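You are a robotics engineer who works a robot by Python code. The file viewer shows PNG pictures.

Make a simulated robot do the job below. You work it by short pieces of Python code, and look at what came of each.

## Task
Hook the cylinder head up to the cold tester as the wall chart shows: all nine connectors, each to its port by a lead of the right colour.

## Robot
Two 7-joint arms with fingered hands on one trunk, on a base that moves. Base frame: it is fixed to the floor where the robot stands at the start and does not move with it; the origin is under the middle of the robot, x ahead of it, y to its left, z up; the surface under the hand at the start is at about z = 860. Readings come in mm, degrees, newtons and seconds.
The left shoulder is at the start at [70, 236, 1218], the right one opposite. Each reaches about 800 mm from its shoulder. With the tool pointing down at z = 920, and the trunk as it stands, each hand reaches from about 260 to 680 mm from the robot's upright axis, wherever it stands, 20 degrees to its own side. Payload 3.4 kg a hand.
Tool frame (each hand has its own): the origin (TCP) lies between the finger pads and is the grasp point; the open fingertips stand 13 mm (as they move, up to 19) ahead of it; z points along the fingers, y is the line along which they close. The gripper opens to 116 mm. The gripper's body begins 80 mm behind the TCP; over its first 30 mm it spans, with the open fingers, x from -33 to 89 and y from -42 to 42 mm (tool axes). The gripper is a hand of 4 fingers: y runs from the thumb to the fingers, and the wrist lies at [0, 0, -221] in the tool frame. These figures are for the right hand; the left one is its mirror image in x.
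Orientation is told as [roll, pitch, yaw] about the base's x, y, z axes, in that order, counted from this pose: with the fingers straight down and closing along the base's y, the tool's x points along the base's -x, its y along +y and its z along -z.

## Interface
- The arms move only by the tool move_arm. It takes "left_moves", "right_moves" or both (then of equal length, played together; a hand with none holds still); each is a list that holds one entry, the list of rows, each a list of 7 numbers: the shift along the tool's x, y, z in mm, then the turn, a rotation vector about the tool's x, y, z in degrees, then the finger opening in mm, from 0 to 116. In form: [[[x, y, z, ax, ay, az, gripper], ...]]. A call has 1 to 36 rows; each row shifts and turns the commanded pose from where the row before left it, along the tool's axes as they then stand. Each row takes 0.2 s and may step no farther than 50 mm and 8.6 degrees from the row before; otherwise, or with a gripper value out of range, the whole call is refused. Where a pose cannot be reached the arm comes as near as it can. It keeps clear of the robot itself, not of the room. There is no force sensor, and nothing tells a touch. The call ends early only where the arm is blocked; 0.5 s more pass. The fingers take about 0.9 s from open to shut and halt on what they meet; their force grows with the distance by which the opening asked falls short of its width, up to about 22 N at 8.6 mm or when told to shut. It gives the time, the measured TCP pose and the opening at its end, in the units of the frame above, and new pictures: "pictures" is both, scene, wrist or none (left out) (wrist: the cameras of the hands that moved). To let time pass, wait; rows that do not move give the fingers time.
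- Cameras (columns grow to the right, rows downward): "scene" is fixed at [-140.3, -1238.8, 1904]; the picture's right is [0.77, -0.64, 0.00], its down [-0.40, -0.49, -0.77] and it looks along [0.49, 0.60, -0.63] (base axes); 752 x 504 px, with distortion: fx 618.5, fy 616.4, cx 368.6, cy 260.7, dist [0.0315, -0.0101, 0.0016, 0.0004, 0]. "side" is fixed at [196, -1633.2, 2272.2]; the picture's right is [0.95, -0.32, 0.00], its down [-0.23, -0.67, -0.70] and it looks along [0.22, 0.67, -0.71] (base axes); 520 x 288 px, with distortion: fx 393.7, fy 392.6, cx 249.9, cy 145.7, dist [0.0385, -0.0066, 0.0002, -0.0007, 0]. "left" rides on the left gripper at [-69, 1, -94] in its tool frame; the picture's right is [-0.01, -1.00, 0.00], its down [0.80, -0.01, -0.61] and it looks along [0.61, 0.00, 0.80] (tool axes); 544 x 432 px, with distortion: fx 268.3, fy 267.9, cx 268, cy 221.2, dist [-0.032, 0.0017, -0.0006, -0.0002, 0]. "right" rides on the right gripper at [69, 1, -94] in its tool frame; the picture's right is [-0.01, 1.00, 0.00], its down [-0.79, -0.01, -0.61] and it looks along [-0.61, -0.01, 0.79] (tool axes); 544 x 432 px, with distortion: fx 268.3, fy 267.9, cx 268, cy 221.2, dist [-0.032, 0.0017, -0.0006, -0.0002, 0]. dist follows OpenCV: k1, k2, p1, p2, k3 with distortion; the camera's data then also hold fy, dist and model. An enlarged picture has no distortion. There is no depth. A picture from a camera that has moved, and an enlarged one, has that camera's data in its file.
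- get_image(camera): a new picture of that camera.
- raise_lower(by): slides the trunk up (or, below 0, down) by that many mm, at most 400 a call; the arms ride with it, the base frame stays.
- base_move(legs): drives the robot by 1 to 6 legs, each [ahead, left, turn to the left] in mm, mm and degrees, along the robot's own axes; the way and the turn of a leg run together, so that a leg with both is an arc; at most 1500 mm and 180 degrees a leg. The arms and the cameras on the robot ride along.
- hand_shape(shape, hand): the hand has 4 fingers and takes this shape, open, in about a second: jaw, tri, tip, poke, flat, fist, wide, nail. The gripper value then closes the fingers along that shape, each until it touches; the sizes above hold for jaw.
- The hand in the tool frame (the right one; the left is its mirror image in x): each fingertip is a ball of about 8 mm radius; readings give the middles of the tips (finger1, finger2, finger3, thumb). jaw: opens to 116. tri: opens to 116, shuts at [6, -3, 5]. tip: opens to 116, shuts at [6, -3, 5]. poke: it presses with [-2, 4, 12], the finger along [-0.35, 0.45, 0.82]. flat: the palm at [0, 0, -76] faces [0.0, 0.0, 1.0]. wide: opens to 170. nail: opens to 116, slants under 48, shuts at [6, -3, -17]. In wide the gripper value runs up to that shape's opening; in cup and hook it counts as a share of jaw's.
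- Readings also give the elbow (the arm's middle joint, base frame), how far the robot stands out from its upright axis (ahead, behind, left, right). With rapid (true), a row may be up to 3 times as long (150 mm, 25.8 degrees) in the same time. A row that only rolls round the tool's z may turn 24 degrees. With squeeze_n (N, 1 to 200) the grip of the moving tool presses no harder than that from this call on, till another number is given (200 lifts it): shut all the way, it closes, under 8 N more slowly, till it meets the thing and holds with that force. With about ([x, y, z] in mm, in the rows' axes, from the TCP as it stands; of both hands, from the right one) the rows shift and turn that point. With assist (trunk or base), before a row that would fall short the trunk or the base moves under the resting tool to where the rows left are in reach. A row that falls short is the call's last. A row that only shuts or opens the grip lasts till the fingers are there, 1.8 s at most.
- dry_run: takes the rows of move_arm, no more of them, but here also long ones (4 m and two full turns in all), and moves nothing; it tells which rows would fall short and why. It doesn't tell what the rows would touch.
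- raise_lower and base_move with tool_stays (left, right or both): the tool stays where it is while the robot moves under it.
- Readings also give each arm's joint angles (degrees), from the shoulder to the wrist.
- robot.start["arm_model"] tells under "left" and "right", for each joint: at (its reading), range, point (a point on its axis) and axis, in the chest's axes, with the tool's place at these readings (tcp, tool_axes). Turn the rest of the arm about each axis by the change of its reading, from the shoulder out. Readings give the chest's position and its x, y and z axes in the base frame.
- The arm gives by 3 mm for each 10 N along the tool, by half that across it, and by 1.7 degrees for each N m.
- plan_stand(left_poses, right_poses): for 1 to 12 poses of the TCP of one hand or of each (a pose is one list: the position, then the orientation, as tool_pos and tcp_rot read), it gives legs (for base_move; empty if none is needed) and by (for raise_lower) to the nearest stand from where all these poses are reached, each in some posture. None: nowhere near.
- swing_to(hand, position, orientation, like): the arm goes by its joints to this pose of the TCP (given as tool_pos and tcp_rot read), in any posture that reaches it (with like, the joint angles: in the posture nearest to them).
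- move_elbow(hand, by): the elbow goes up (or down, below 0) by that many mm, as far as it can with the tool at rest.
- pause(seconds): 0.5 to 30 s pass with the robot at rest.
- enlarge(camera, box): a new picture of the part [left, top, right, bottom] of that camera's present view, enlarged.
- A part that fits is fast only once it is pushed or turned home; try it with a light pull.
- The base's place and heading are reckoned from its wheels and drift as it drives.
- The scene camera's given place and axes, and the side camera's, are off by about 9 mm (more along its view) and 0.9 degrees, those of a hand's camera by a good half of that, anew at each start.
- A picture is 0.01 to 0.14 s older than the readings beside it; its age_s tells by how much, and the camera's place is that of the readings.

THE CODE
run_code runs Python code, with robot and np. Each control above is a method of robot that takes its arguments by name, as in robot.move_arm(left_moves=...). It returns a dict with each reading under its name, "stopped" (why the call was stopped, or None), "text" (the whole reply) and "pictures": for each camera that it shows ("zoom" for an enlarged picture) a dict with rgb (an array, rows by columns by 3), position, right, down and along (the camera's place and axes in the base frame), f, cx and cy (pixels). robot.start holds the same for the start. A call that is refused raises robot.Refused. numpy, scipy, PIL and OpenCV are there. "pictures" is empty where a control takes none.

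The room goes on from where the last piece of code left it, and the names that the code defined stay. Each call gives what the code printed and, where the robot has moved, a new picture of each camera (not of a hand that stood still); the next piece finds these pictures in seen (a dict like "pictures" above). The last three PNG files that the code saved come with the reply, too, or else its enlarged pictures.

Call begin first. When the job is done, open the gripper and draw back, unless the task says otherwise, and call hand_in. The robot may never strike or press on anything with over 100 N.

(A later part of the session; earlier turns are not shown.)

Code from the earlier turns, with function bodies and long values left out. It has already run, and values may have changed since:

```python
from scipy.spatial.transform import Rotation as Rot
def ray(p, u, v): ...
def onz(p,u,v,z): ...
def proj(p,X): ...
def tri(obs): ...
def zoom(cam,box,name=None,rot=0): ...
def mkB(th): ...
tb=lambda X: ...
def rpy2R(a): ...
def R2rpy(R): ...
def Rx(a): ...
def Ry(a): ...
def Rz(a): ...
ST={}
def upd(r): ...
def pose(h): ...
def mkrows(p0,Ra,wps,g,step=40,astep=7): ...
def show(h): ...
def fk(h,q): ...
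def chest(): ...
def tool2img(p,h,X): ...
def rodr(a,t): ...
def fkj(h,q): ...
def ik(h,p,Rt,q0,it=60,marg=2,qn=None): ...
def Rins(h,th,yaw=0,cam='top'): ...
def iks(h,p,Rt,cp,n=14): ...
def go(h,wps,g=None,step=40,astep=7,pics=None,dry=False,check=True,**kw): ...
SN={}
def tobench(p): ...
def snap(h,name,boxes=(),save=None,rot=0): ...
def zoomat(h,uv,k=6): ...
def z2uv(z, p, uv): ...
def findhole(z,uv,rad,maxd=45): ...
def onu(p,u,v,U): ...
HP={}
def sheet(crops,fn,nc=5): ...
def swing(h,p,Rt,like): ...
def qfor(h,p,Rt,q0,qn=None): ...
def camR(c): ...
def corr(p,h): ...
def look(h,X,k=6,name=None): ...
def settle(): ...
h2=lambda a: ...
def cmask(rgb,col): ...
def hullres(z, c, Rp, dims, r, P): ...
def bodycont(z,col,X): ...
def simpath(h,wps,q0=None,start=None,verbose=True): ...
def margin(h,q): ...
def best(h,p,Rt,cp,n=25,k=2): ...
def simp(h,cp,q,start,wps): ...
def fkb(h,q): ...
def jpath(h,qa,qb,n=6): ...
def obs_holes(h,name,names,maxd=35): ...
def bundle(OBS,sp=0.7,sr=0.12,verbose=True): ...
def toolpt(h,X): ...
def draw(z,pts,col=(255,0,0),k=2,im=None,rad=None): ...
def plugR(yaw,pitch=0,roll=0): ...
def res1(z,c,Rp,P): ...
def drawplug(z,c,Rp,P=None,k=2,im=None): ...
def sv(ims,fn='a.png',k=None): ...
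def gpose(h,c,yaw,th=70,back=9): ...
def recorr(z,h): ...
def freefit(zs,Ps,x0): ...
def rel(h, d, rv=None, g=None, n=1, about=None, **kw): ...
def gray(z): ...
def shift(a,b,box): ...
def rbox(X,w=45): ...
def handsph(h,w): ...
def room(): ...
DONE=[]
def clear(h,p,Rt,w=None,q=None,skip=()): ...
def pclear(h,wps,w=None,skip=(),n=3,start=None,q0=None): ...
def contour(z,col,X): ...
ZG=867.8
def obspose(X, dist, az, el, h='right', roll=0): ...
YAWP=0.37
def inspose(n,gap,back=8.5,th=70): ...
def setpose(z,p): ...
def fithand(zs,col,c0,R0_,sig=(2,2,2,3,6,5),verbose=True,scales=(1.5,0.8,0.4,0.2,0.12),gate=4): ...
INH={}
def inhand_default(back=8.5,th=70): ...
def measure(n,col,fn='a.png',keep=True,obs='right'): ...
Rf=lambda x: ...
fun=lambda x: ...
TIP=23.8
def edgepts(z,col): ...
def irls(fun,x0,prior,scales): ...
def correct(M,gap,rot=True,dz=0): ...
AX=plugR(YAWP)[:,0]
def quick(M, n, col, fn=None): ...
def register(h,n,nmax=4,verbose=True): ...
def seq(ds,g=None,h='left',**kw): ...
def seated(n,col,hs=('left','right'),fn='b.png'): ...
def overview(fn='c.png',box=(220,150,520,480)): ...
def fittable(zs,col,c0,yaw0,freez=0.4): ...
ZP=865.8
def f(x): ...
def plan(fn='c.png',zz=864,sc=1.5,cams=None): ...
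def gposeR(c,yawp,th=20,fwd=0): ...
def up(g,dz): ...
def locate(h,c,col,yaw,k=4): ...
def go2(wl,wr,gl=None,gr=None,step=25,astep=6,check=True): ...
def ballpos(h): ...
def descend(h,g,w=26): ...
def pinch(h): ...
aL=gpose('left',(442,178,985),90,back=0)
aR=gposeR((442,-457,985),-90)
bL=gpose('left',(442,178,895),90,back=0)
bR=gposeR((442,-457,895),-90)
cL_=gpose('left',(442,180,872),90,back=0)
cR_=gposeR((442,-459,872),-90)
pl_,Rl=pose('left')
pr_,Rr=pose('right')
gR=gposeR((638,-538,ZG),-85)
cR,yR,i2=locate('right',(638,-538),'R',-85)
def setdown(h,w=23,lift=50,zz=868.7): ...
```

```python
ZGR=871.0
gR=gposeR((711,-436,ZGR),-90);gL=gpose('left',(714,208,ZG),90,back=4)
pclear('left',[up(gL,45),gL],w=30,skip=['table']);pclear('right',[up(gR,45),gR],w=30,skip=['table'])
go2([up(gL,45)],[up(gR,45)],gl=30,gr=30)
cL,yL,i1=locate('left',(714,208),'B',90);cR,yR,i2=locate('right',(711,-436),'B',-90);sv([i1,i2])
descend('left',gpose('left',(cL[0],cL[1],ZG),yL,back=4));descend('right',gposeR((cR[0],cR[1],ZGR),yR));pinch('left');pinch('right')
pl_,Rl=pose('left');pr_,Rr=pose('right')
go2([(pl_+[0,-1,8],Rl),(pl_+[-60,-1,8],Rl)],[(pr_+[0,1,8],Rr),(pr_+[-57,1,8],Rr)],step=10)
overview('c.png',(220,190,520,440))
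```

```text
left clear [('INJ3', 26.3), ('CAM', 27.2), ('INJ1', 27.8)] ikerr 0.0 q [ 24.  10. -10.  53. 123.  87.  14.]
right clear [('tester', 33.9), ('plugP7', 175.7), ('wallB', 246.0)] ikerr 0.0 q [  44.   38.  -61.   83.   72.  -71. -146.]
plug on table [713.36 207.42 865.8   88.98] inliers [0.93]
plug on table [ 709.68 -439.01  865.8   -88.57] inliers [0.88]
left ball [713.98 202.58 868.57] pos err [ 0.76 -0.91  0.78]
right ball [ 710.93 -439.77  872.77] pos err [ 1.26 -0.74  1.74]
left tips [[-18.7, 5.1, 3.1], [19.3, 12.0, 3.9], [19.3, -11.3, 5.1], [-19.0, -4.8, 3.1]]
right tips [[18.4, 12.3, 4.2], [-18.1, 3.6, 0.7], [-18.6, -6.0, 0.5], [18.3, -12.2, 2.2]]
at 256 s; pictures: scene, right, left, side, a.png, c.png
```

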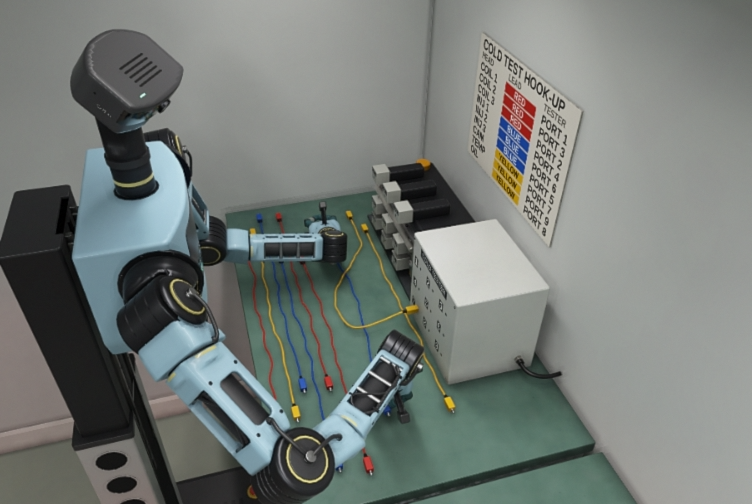

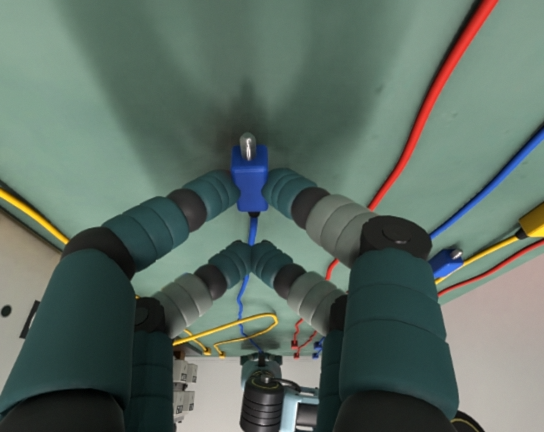

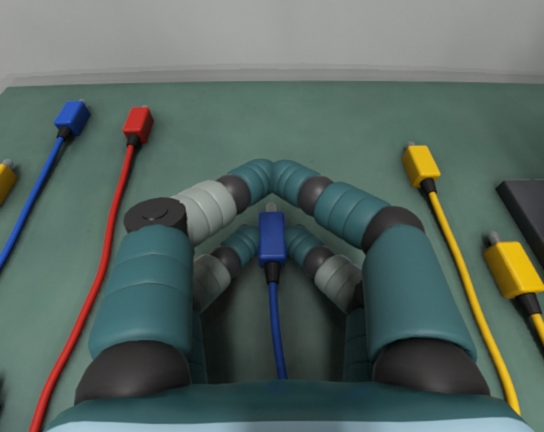

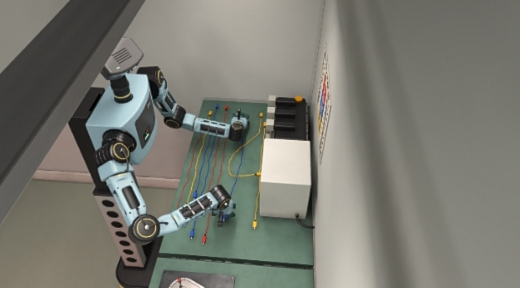

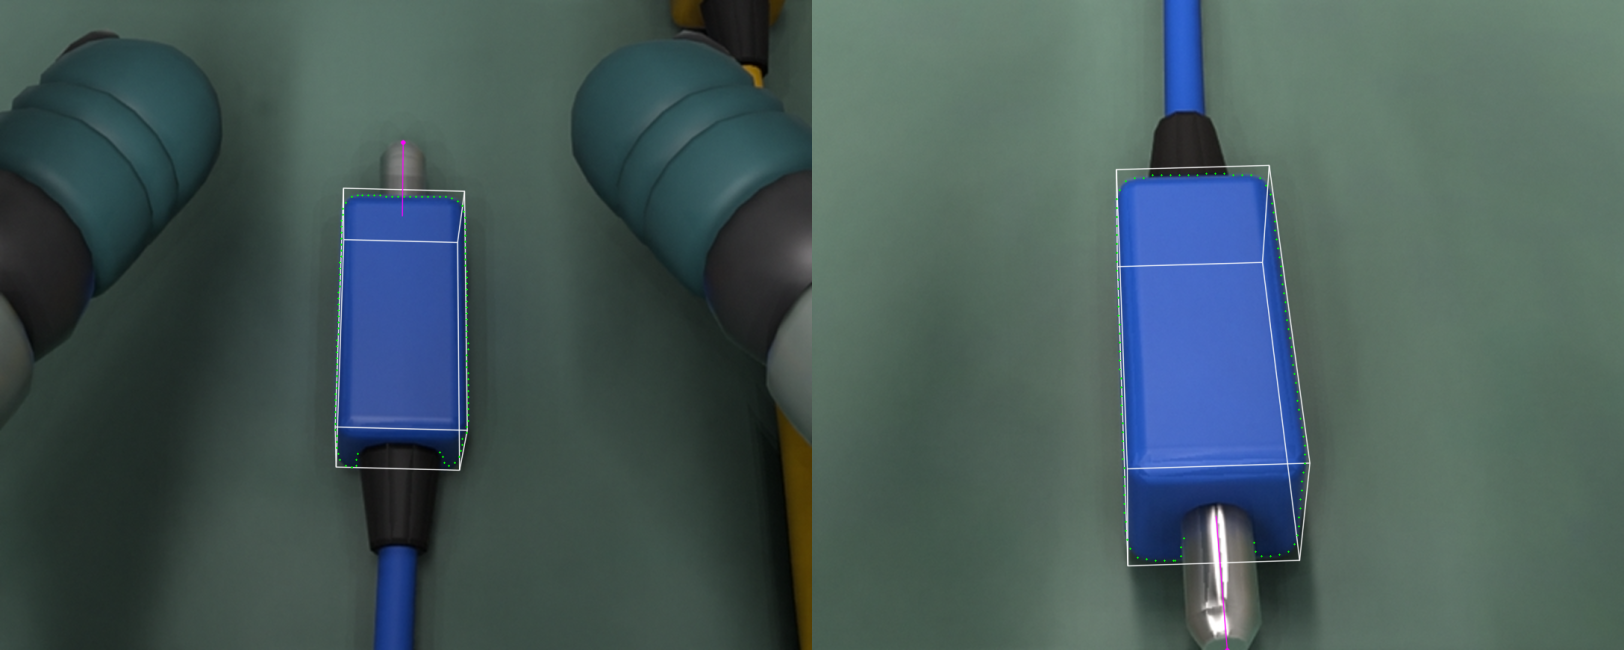

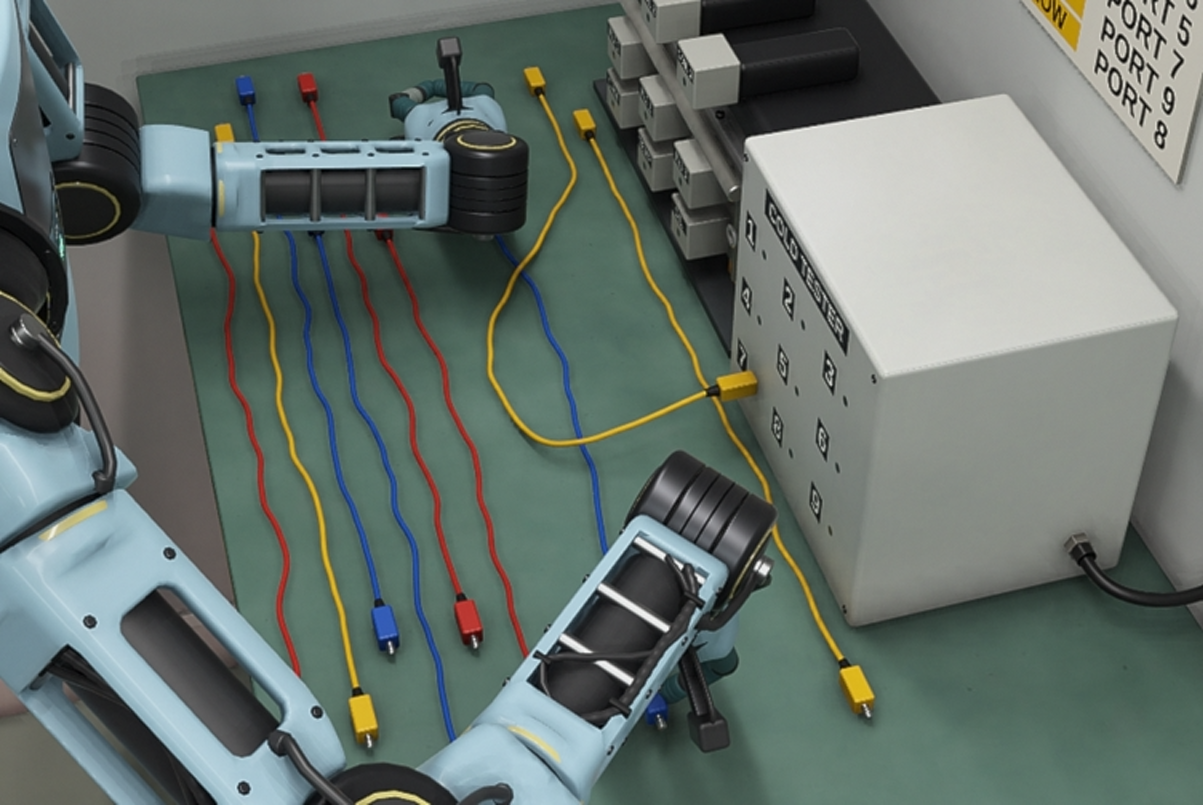

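```python
pl_,Rl=pose('left');pr_,Rr=pose('right');bl,br=ballpos('left'),ballpos('right');print(bl,br)
go2([(pl_+[592-bl[0],1.5,14],Rl)],[(pr_+[592-br[0],-1.5,14],Rr)],step=8)
overview('c.png',(220,190,520,440))
```

```text
[654.69 202.98 876.28] [ 652.58 -437.47  881.29]
at 260 s; pictures: scene, right, left, side, c.png
```

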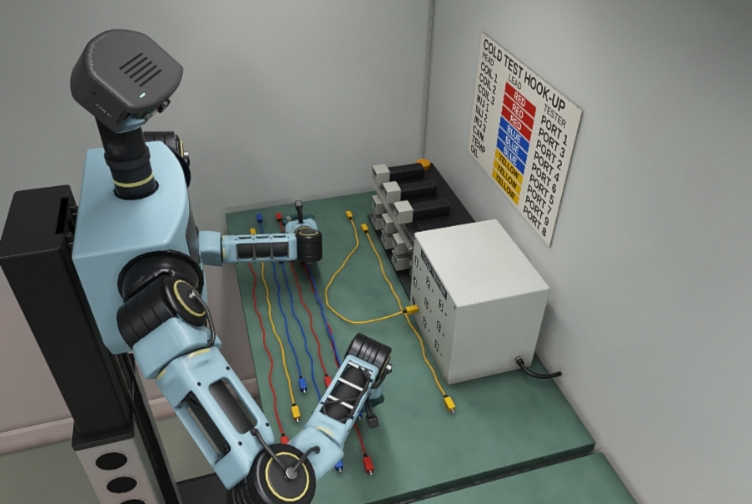

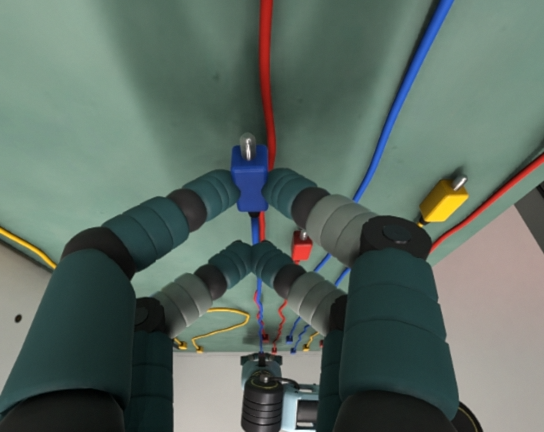

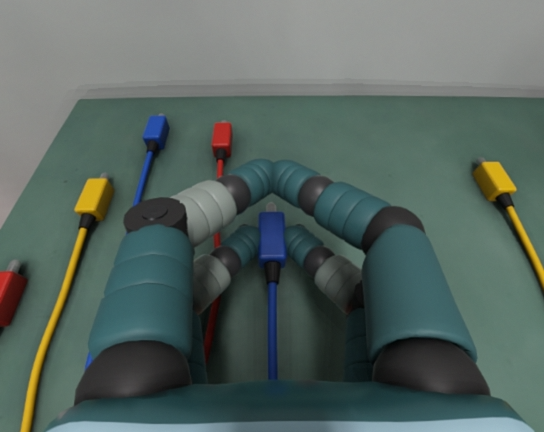

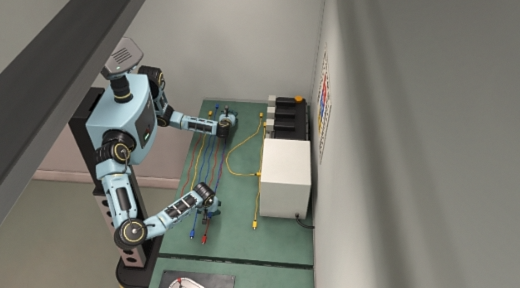

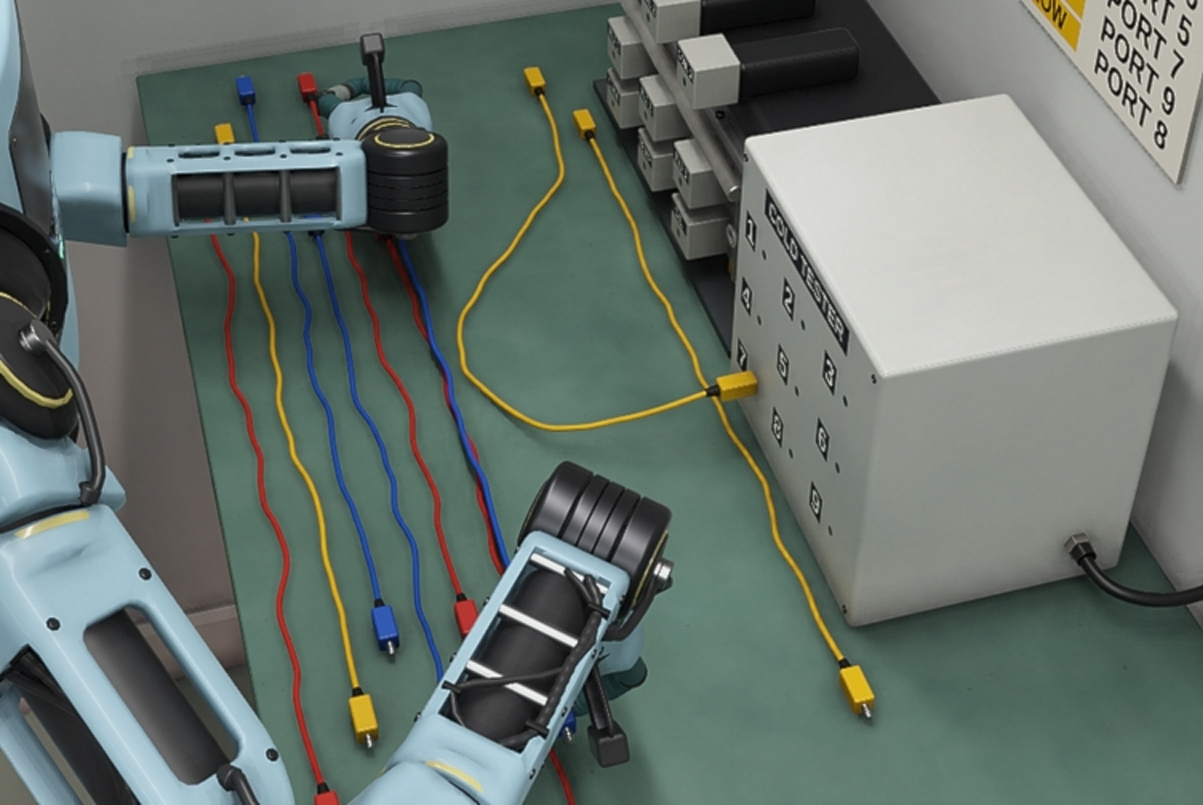

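```python
pl_,Rl=pose('left');pr_,Rr=pose('right');bl,br=ballpos('left'),ballpos('right');print(bl,br)
go2([(pl_+[611-bl[0],-1,0],Rl),(pl_+[611-bl[0],-1,868.8-bl[2]],Rl)],[(pr_+[617-br[0],1,0],Rr),(pr_+[617-br[0],1,872.5-br[2]],Rr)],step=7)
pl_,Rl=pose('left');pr_,Rr=pose('right')
go2([(pl_,Rl)]*4,[(pr_,Rr)]*4,gl=24,gr=24)
go2([(pl_+[0,0,50],Rl)],[(pr_+[0,0,50],Rr)],step=15)
gR=gposeR((787,-453,ZGR),-88,fwd=4)
wp=[gposeR((740,-480,ZGR+50),-88),up(gR,40)]
pclear('right',wp+[gR],w=28,skip=['table'])
go('right',wp,g=28)
cR,yR,i2=locate('right',(787,-453),'Y',-88);sv([i2])
```

```text
[592.57 203.18 888.98] [ 591.49 -442.6   895.79]
right clear [('tester', 9.8), ('wallB', 167.8), ('plugP7', 194.9)] ikerr 0.0 q [  53.   26.  -60.   55.   77.  -74. -164.]
plug on table [ 785.36 -454.74  865.81  -89.72] inliers [0.88]
at 267 s; pictures: scene, right, left, side, a.png
```

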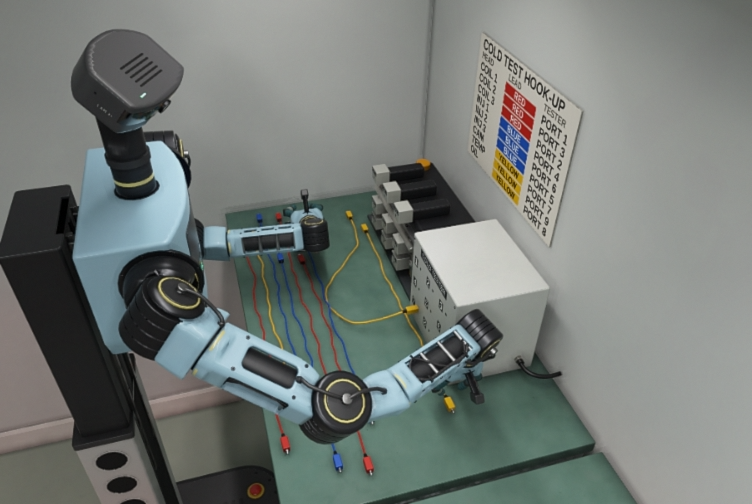

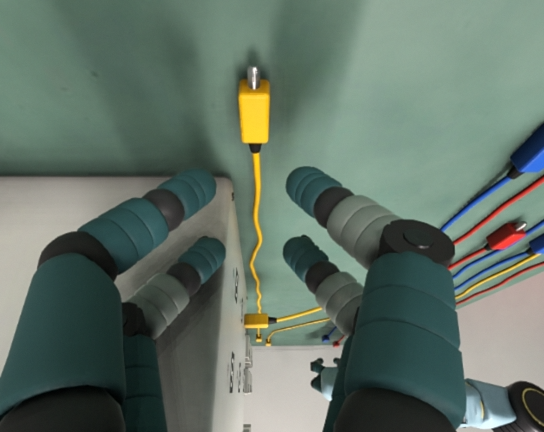

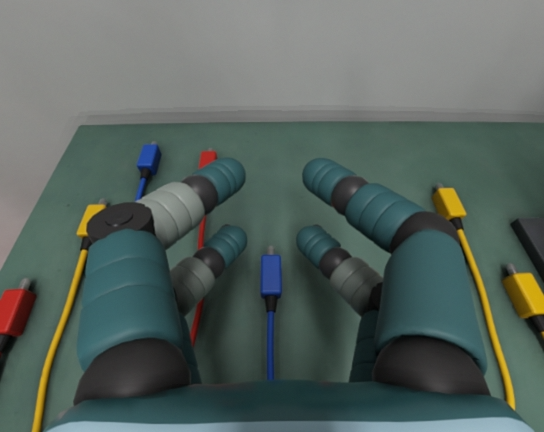

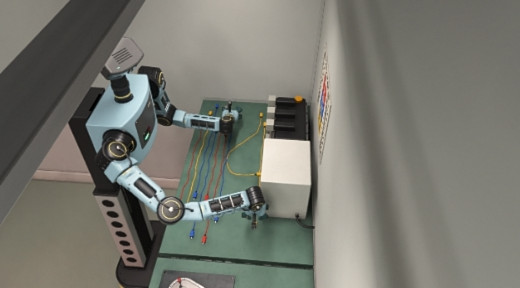

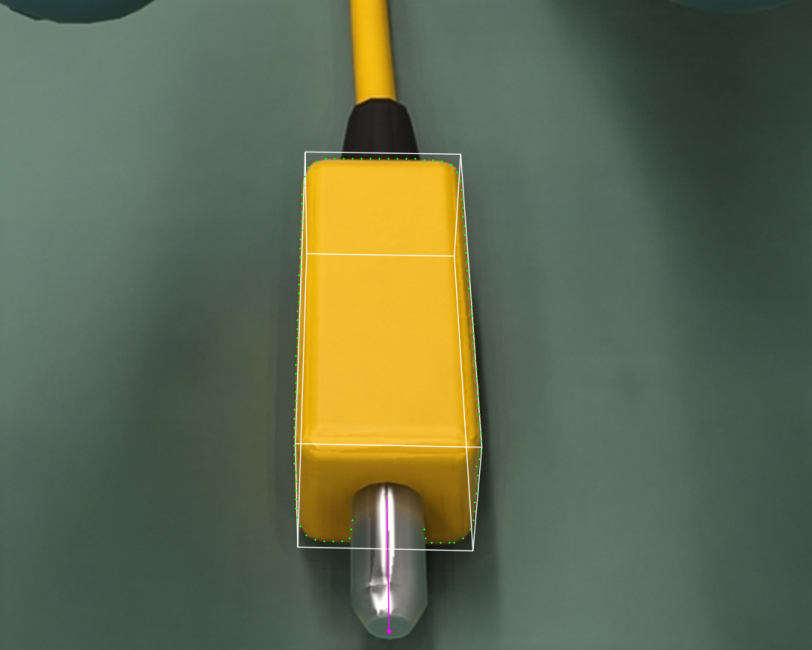

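```python
descend('right',gposeR((cR[0],cR[1],ZGR),yR,fwd=4));pinch('right')
go('right',[gposeR((cR[0],cR[1],ZGR+12),yR,fwd=4),gposeR((740,-452,ZGR+15),-87,fwd=4),gposeR((716,-445,ZGR+10),-80,fwd=4)],step=12)
setdown('right',24,60,872.3)
o=obspose(HP['P8']-[15,0,0],340,72,15)
go('right',[((640,-620,1010),Rins('right',30,72,'back'))],g=116)
wpL=[((640,150,1000),Rins('left',70,60)),((690,20,1020),Rins('left',75,15)),((700,-150,1030),Rins('left',75,-35)),up(gpose('left',(716,-445,ZG),-80),110),up(gpose('left',(716,-445,ZG),-80),45)]
pclear('left',wpL,w=30);go('left',wpL,g=30);show('left')
cL,yL,i1=locate('left',(716,-445),'Y',-80);sv([i1])
```

```text
right ball [ 785.57 -458.95  873.13] pos err [ 0.18 -0.16  2.04]
right tips [[19.1, 13.5, 6.1], [-19.2, 6.5, 4.1], [-19.3, -5.8, 4.7], [18.0, -11.3, 3.5]]
left clear [('tester', 34.0), ('table', 46.0), ('plugP7', 58.5)] ikerr 0.0 q [ 56.  11. -95.  63. 162. -20. -16.]
left pos [ 719.   -439.31  932.5 ] rpy [  0.9  -70.1  -80.56] w 30.5 q [48.8, 11.6, -82.7, 63.7, 136.3, -22.9, -1.2] elbow [ 499.73  -14.76 1119.8 ]
plug on table [ 716.63 -446.73  865.8   -87.68] inliers [0.97]
at 286 s; pictures: scene, right, left, side, a.png
```

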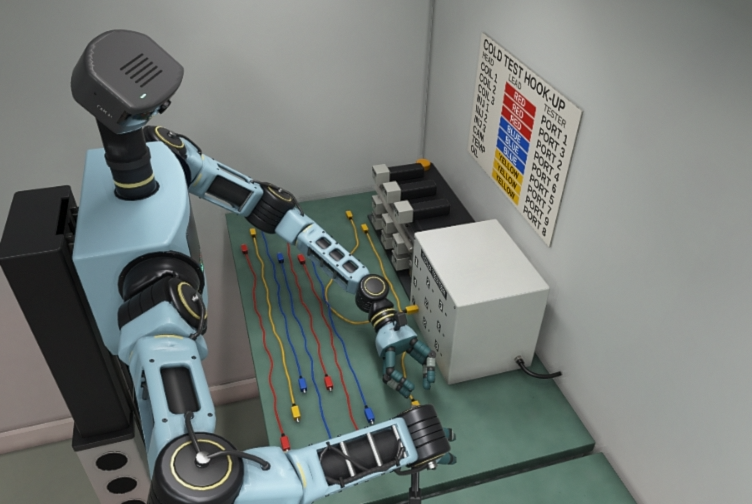

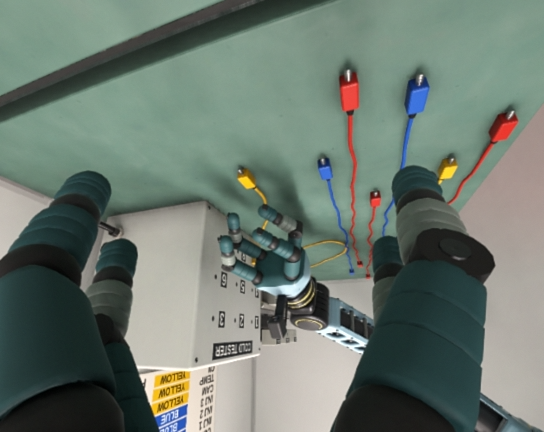

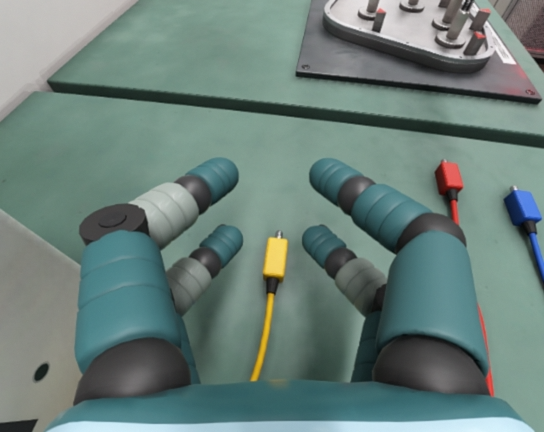

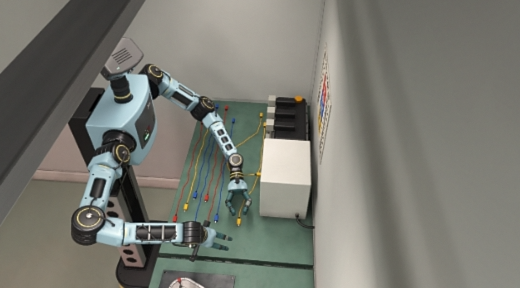

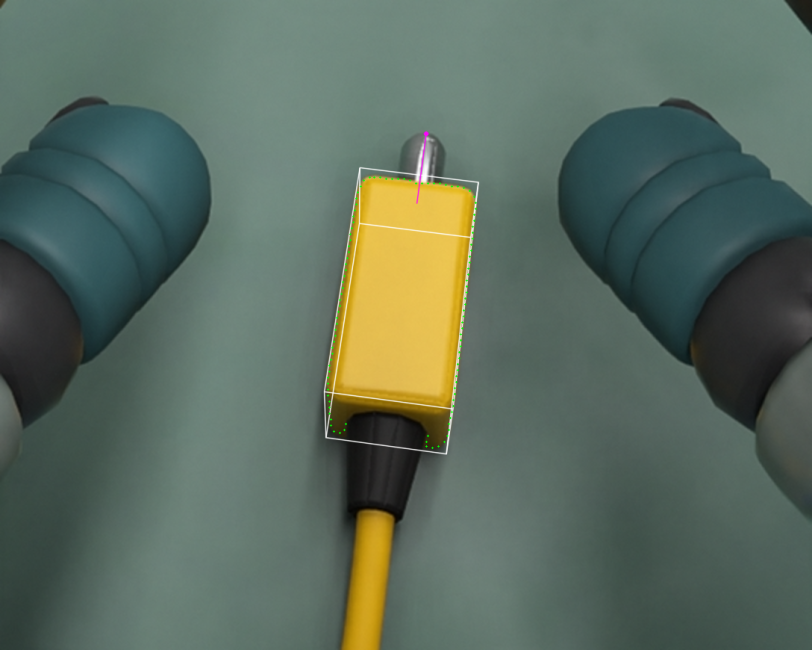

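```python
MOUNT=np.mean([p['tcp'][1].T@(p['position']-p['tcp'][0]) for p in SN.values() if p['hand']=='left'],0);print(MOUNT)
def pickL(c,yaw,col,w=26,back=9,hyaw=None,th=70,fn='a.png'):
    hy=yaw if hyaw is None else hyaw
    g=gpose('left',(c[0],c[1],ZG),hy,th,back)
    go('left',[up(g,11)],g=w,step=20)
    z=look('left',np.array([c[0],c[1],ZP]),4);c2,y2,ims=fittable([z],col,c,yaw)
    assert np.linalg.norm(c2[:2]-np.array(c[:2]))<6,'plug moved'
    p,Rc=pose('left');pc=z['raw']['position']-Rc@MOUNT   # tool place as the camera's reading has it
    g=gpose('left',(c2[0],c2[1],ZG),hy,th,back);d=g[0]-pc;d[2]=g[0][2]-(pc[2]+p[2])/2
    rel('left',d,n=2);print('ball',ballpos('left'))
    rel('left',[0,0,0],g=18);rel('left',[0,0,0],g=5);rel('left',[0,0,0],g=0);print('tips',ST['left_fingertips'])
    rel('left',[0,0,25],n=3)
    inhand_default(back,th);t,Rt=pose('left');c0=t+Rt@INH['c'];R0_=Rt@INH['R']
    z=look('left',c0,5);z=setpose(z,corr(dict(z['raw'],position=t+Rt@MOUNT),'left'))
    cc,Rp,i2=fithand([z],col,c0,R0_,sig=(2,2,1,2,1,6));INH['c']=Rt.T@(cc-t);INH['R']=Rt.T@Rp
    print('ball in plug',Rp.T@(ballpos('left')-cc));sv(ims+i2,fn)
def insposeH(n,gap):
    Rt=plugR(YAWP)@INH['R'].T
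    # keep the hand unrolled: only align the plug's axis
    R1=Rins('left',70,YAWP);ax=R1@INH['R'][:,0];Rt=Rot.from_rotvec(np.cross(ax,AX)).as_matrix()@R1
    c=HP[n]-AX*(TIP+gap);return c-Rt@INH['c'],Rt
pickL(cL,yL,'Y')
g=insposeH('P8',18)
wp=[gpose('left',(715,-400,915),-60),gpose('left',(730,-310,918),-20),(g[0]-[12,0,0],g[1]),g];pclear('left',wp,w=10)
go('left',wp,step=25,astep=6);show('left')
o=obspose(HP['P8']-[15,0,0],320,72,15);pclear('right',[o]);go('right',[o])
M=measure('P8','Y','b.png')
```

```text
[-68.02   1.25 -94.75]
plug on table [ 716.3  -448.34  865.8   -87.74] inliers [0.96]
ball [ 715.44 -439.02  868.28]
tips [[-18.9, 4.1, 1.0], [18.4, 11.3, 4.3], [19.6, -11.6, 3.7], [-19.1, -6.5, 0.6]]
  plug [ 717.55 -445.98  891.43] rpy [ -0.2   -0.34 -87.83] inl [0.79]
ball in plug [-9.32 -0.38  2.3 ]
left clear [('tester', 29.2), ('table', 30.4), ('plugP7', 38.2)] ikerr 0.2 q [ 43.  14. -93.  88. 152.  78.  10.]
left pos [ 751.22 -288.26  933.7 ] rpy [ -0.8  -69.5    1.14] w 10.5 q [36.2, 13.8, -84.6, 88.6, 146.6, 74.5, 4.3] elbow [ 454.52   -2.64 1079.5 ]
right clear [('tester', 60.3), ('table', 80.7), ('wallB', 214.1)] ikerr 0.0 q [  38.   57.  -51.   96.   92.  -58. -141.]
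  left [('P5', 0.89), ('P9', 0.9), ('P6', 0.89), ('P4', 0.9)] d [ 0.54 -0.21  0.54 -0.04  0.05  0.06] res px 0.2
  right [('P5', 0.96), ('P9', 0.95), ('P6', 0.95), ('P4', 0.96)] d [-0.64 -0.47 -0.02  0.03  0.09  0.05] res px 0.3
  plug [ 757.53 -287.99  912.41] rpy [0.29 0.62 1.04] inl [0.82, 0.6]
P8 tip-hole [-18.44  -2.19  -0.17] yaw 0.67 nose up -0.62 ball in plug [-9.79 -0.53  1.59]
at 314 s; pictures: scene, right, left, side, a.png, b.png
```

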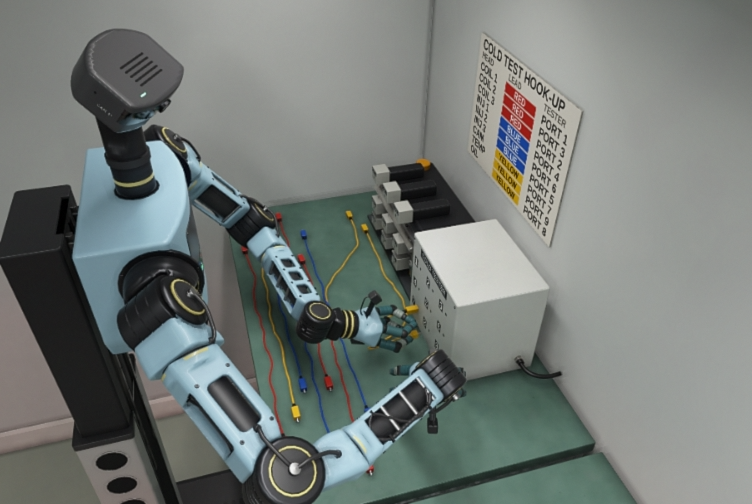

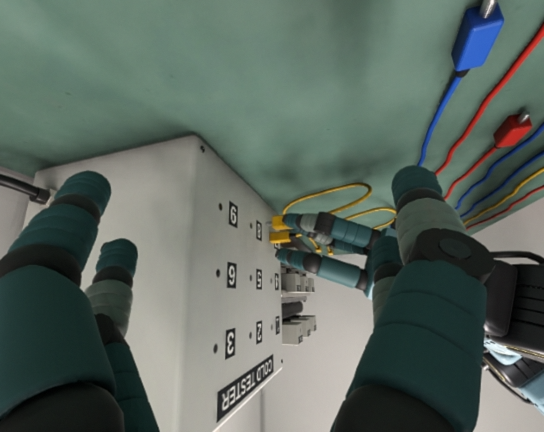

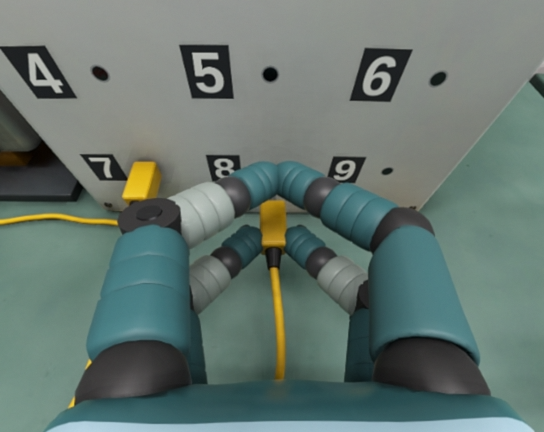

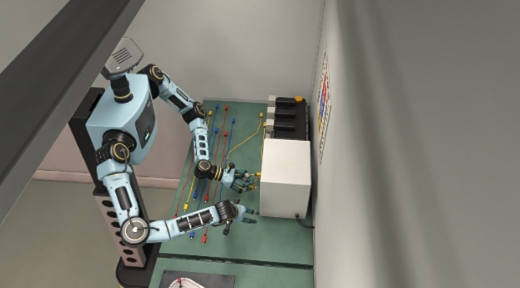

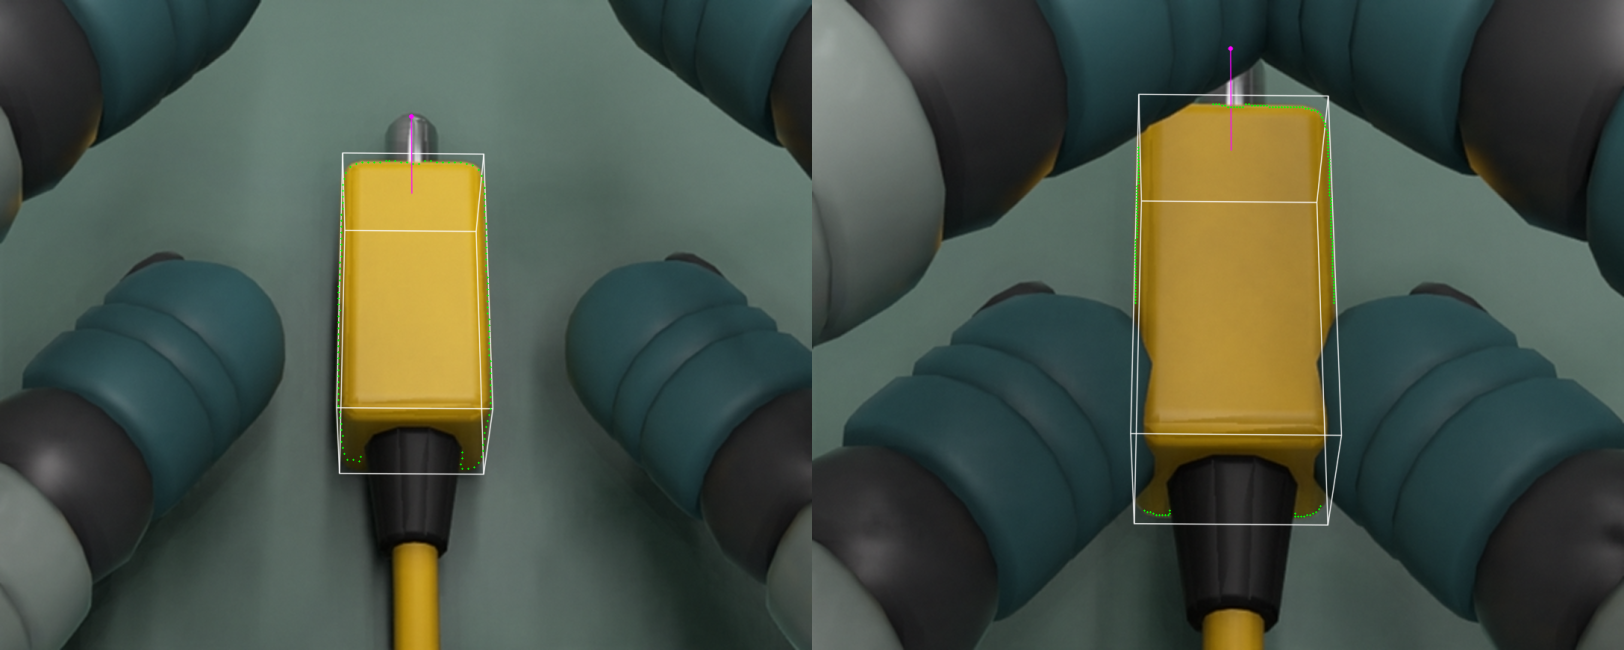

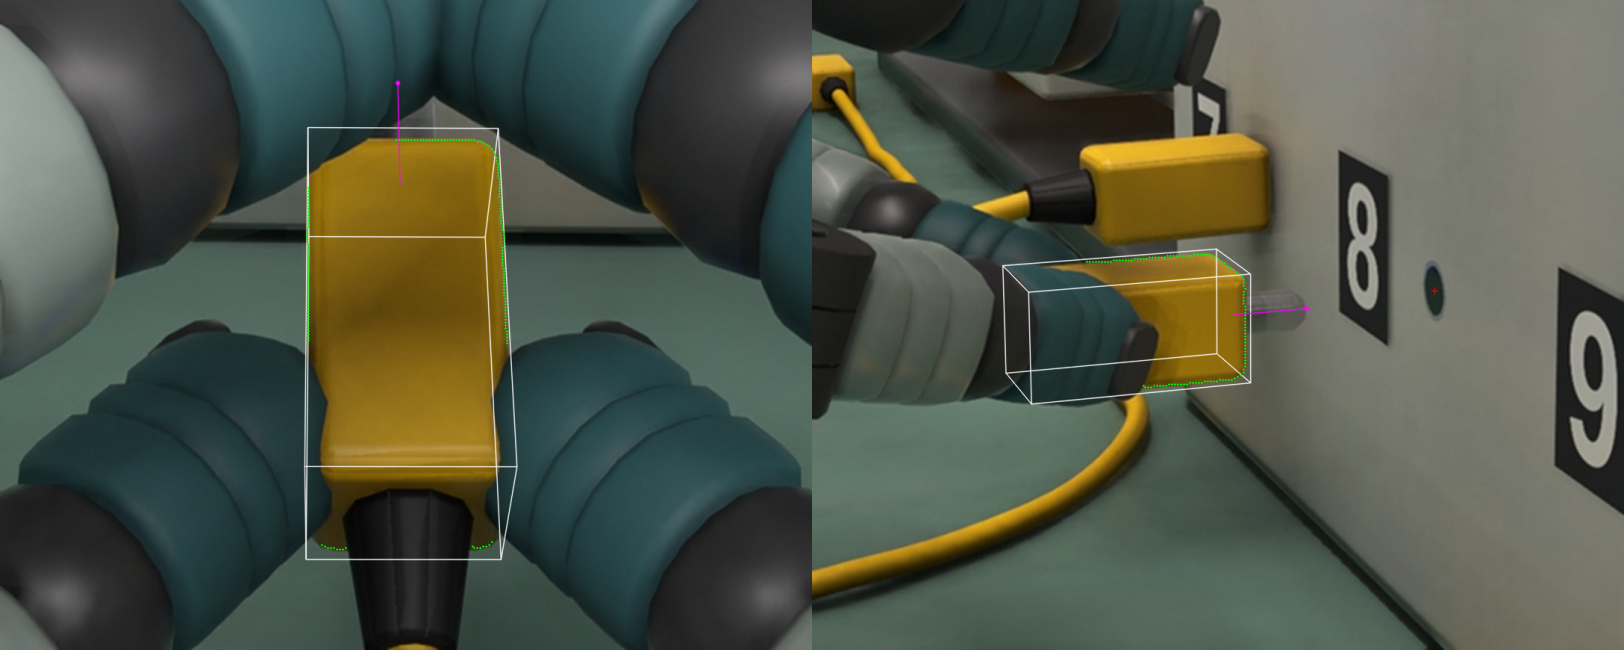

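```python
def insert(n,col,M,push=17.5):
    correct(M,3);M=measure(n,col,'a.png')
    for k in range(3):
        if np.abs(M['d'][1:]).max()<0.7 and abs(M['yaw'])<1.6 and abs(M['up'])<1.6: break
        correct(M,3,rot=max(abs(M['yaw']),abs(M['up']))>1);M=measure(n,col,'a.png')
    else: raise RuntimeError('not centred')
    A=plugR(YAWP);d=A@(np.array([4.7,0,0])-M['d'])
    lat=d-AX*(d@AX);fw=AX*(d@AX)
    seq([lat+fw*0.2,fw*0.2,fw*0.2,fw*0.2,fw*0.2])
    M=measure(n,col,'a.png')
    if M['d'][0]<1.2 or np.abs(M['d'][1:]).max()>1.0:
        seq([-AX*4,-AX*4]);raise RuntimeError('pin did not enter')
    s=(push-4.7)/6
    seq([AX*s]*6+[AX*0]*2);seq([-AX*2.5]*2)
    M=measure(n,col,'a.png');print('tips',ST['left_fingertips'])
    if M['d'][0]<9.5: raise RuntimeError('not home')
    return M
def release(n,col,w=27):
    seq([-AX*2,-AX*2]);M=measure(n,col,'b.png',keep=False)
    if M['d'][0]<9.5: raise RuntimeError('came out in the pull')
    seq([AX*2.0]);rel('left',[0,0,0],g=w);rel('left',-AX*22+[0,0,6],n=3)
    d=seated(n,col,fn='b.png');assert d[0]>9.4
    DONE.append(n)
M=insert('P8','Y',M);release('P8','Y')
```

```text
left [('P5', 0.87), ('P9', 0.9), ('P6', 0.87), ('P4', 0.88)] d [ 0.5  -0.55 -0.04 -0.02 -0.01 -0.05] res px 0.3
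  right [('P5', 0.94), ('P9', 0.95), ('P6', 0.94), ('P4', 0.97)] d [-0.73 -0.6   0.08  0.    0.11  0.06] res px 0.4
  plug [ 772.73 -284.27  912.86] rpy [0.24 0.43 0.48] inl [0.82, 0.59]
P8 tip-hole [-3.22  1.2   0.36] yaw 0.11 nose up -0.43 ball in plug [-10.79  -0.23   0.45]
  left [('P5', 0.89), ('P9', 0.91), ('P6', 0.9), ('P4', 0.91)] d [ 0.05  0.23  0.76 -0.    0.03 -0.01] res px 0.4
  right [('P5', 0.93), ('P9', 0.95), ('P6', 0.94), ('P4', 0.97)] d [-0.73 -0.54  0.04  0.01  0.11  0.07] res px 0.4
  plug [ 772.72 -285.07  912.23] rpy [0.12 0.62 0.71] inl [0.7, 0.66]
P8 tip-hole [-3.23  0.5  -0.35] yaw 0.34 nose up -0.62 ball in plug [-9.83 -0.52  0.45]
  left [('P5', 0.87), ('P9', 0.88), ('P6', 0.88), ('P4', 0.88)] d [-0.11 -0.03  0.01 -0.05  0.01 -0.07] res px 0.3
  right [('P5', 0.91), ('P9', 0.93), ('P6', 0.91), ('P4', 0.96)] d [-1.25  0.29 -1.45  0.12  0.03  0.01] res px 0.3
  plug [ 779.29 -285.49  913.35] rpy [0.02 2.58 1.01] inl [0.76, 0.69]
P8 tip-hole [ 3.31  0.16 -0.04] yaw 0.64 nose up -2.58 ball in plug [-9.62  0.76  1.2 ]
  left [('P5', 0.87), ('P6', 0.87), ('P4', 0.87)] d [ 0.   -0.29 -0.56  0.02 -0.03  0.05] res px 0.3
  right [('P5', 0.91), ('P9', 0.93), ('P6', 0.91), ('P4', 0.97)] d [-1.27  0.35 -1.43  0.13  0.04  0.04] res px 0.4
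  plug [ 785.84 -285.88  912.76] rpy [-0.64  0.78  2.2 ] inl [0.8, 0.95]
P8 tip-hole [9.87 0.22 0.11] yaw 1.83 nose up -0.78 ball in plug [-9.02 -0.62  0.11]
tips [[-18.9, 4.1, 1.0], [18.4, 11.3, 4.3], [19.6, -11.6, 3.7], [-19.1, -6.5, 0.6]]
  left [('P5', 0.87), ('P6', 0.86), ('P4', 0.87)] d [ 0.28 -0.6  -0.8   0.03  0.07  0.02] res px 0.1
  right [('P5', 0.91), ('P9', 0.92), ('P6', 0.91), ('P4', 0.94)] d [-1.15  0.34 -1.54  0.13  0.02  0.01] res px 0.4
  plug [ 785.89 -285.64  912.55] rpy [-0.96  0.99  1.08] inl [0.72, 0.88]
P8 tip-hole [ 9.93  0.   -0.18] yaw 0.71 nose up -0.99 ball in plug [-7.75 -0.33  0.39]
P8 seated depth [9.96 0.16 0.18] rpy [-0.25  0.66  1.67]
at 368 s; pictures: scene, left, side, a.png, b.png
```

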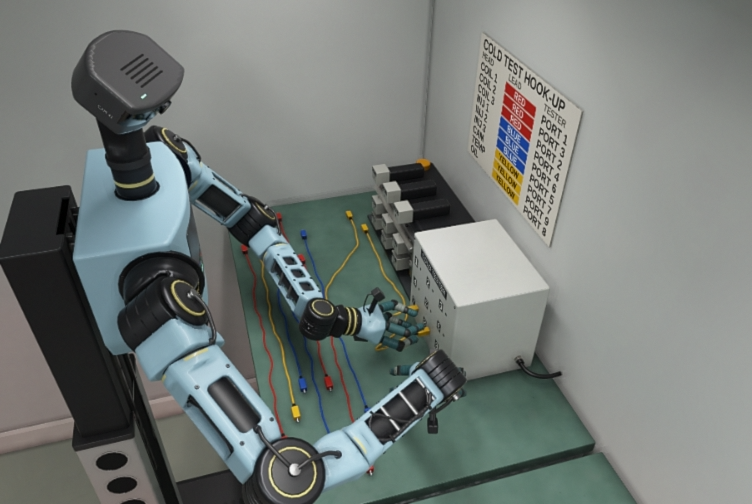

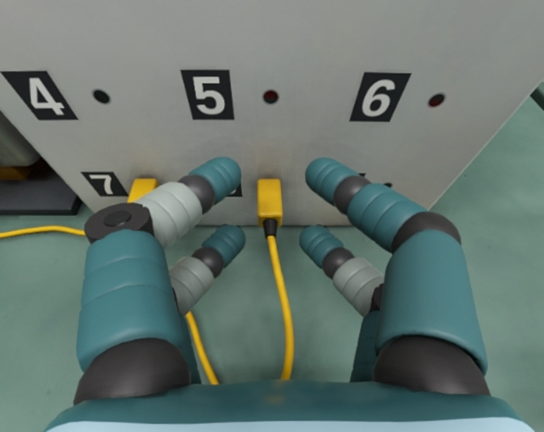

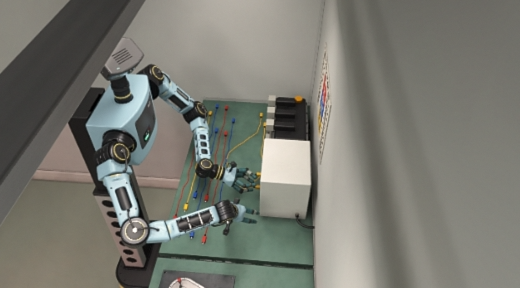

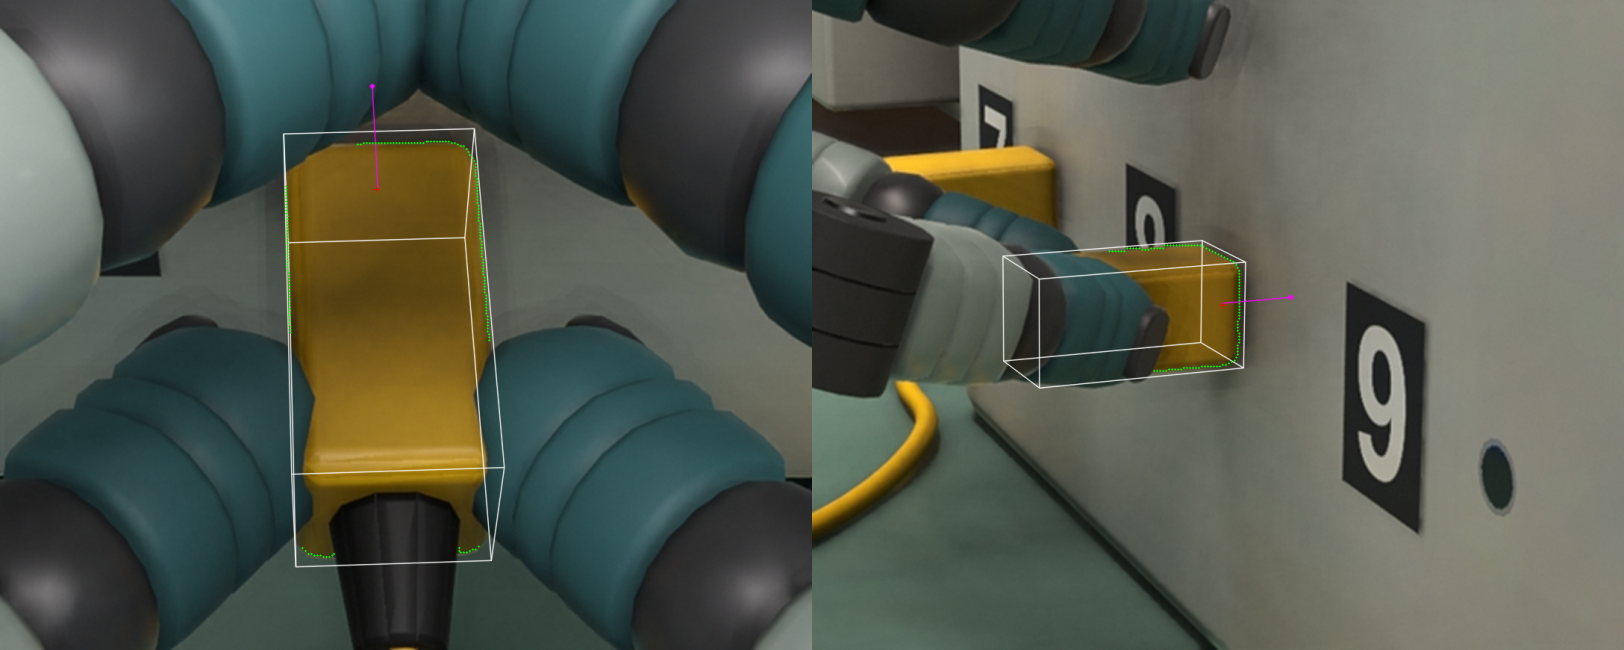

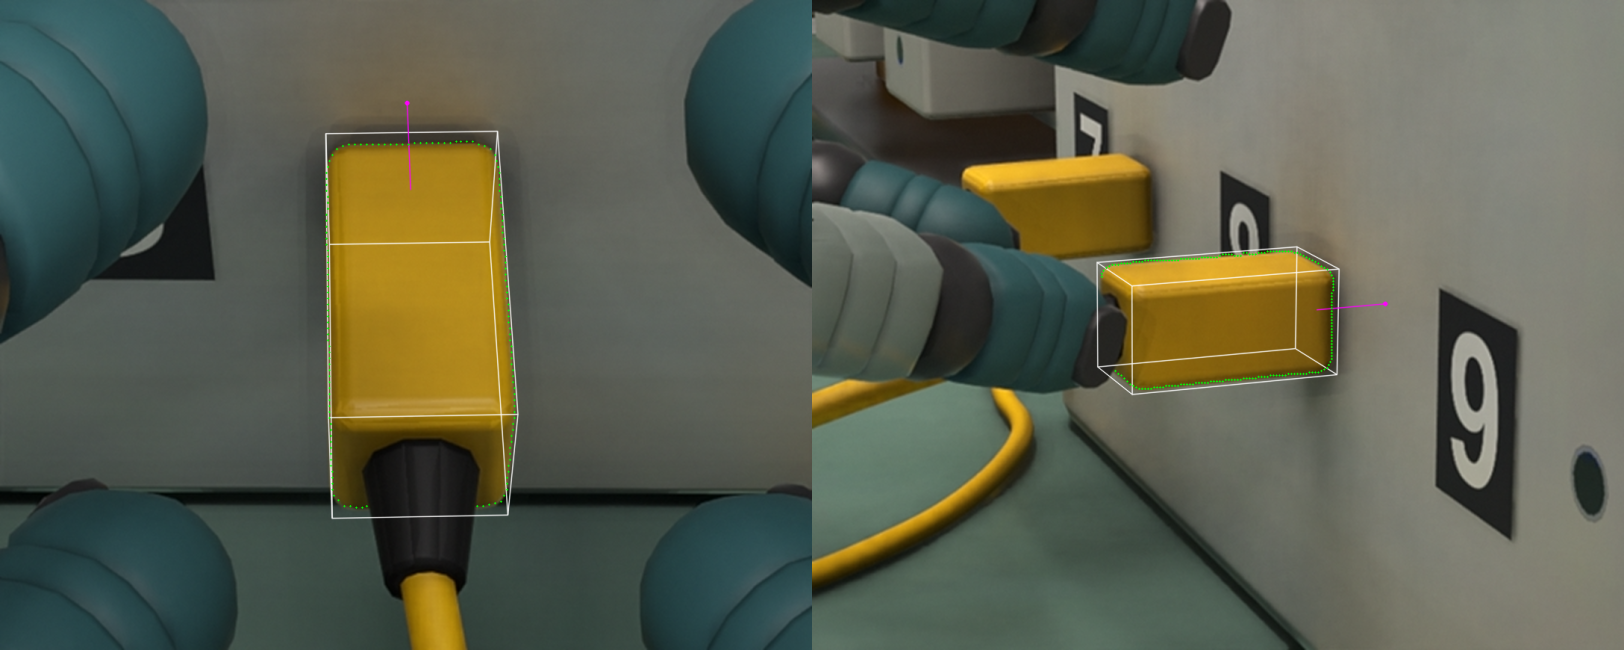

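```python
def withdraw():
    p,Rc=pose('left');go('left',[(p+[-12,0,45],Rc)],step=15)
withdraw()
wp=[((700,-150,1040),Rins('left',75,-25)),((690,30,1030),Rins('left',75,20)),((700,170,990),Rins('left',62,50))]
pclear('left',wp,w=116);go('left',wp[:1]);go('left',wp[1:],g=116);show('left')
c1,y1,i1=locate('left',(784,191),'Y',90,3);c2,y2,i2=locate('left',(757,268),'Y',90,3);sv([i1,i2])
plan()
```

```text
left clear [('INJ1', 33.6), ('tester', 36.4), ('plugP7', 42.5)] ikerr 0.1 q [ -4.  50. -19. 116. 162.  83.  -4.]
left pos [700.35 168.95 988.2 ] rpy [  0.2  -62.    49.64] w 115.9 q [-2.8, 52.1, -21.2, 116.4, 163.8, 83.2, -2.1] elbow [ 309.14  168.95 1121.7 ]
plug on table [784.01 187.85 865.8   90.25] inliers [0.87]
plug on table [757.82 265.55 865.8   90.27] inliers [0.94]
at 375 s; pictures: scene, left, side, a.png, c.png
```

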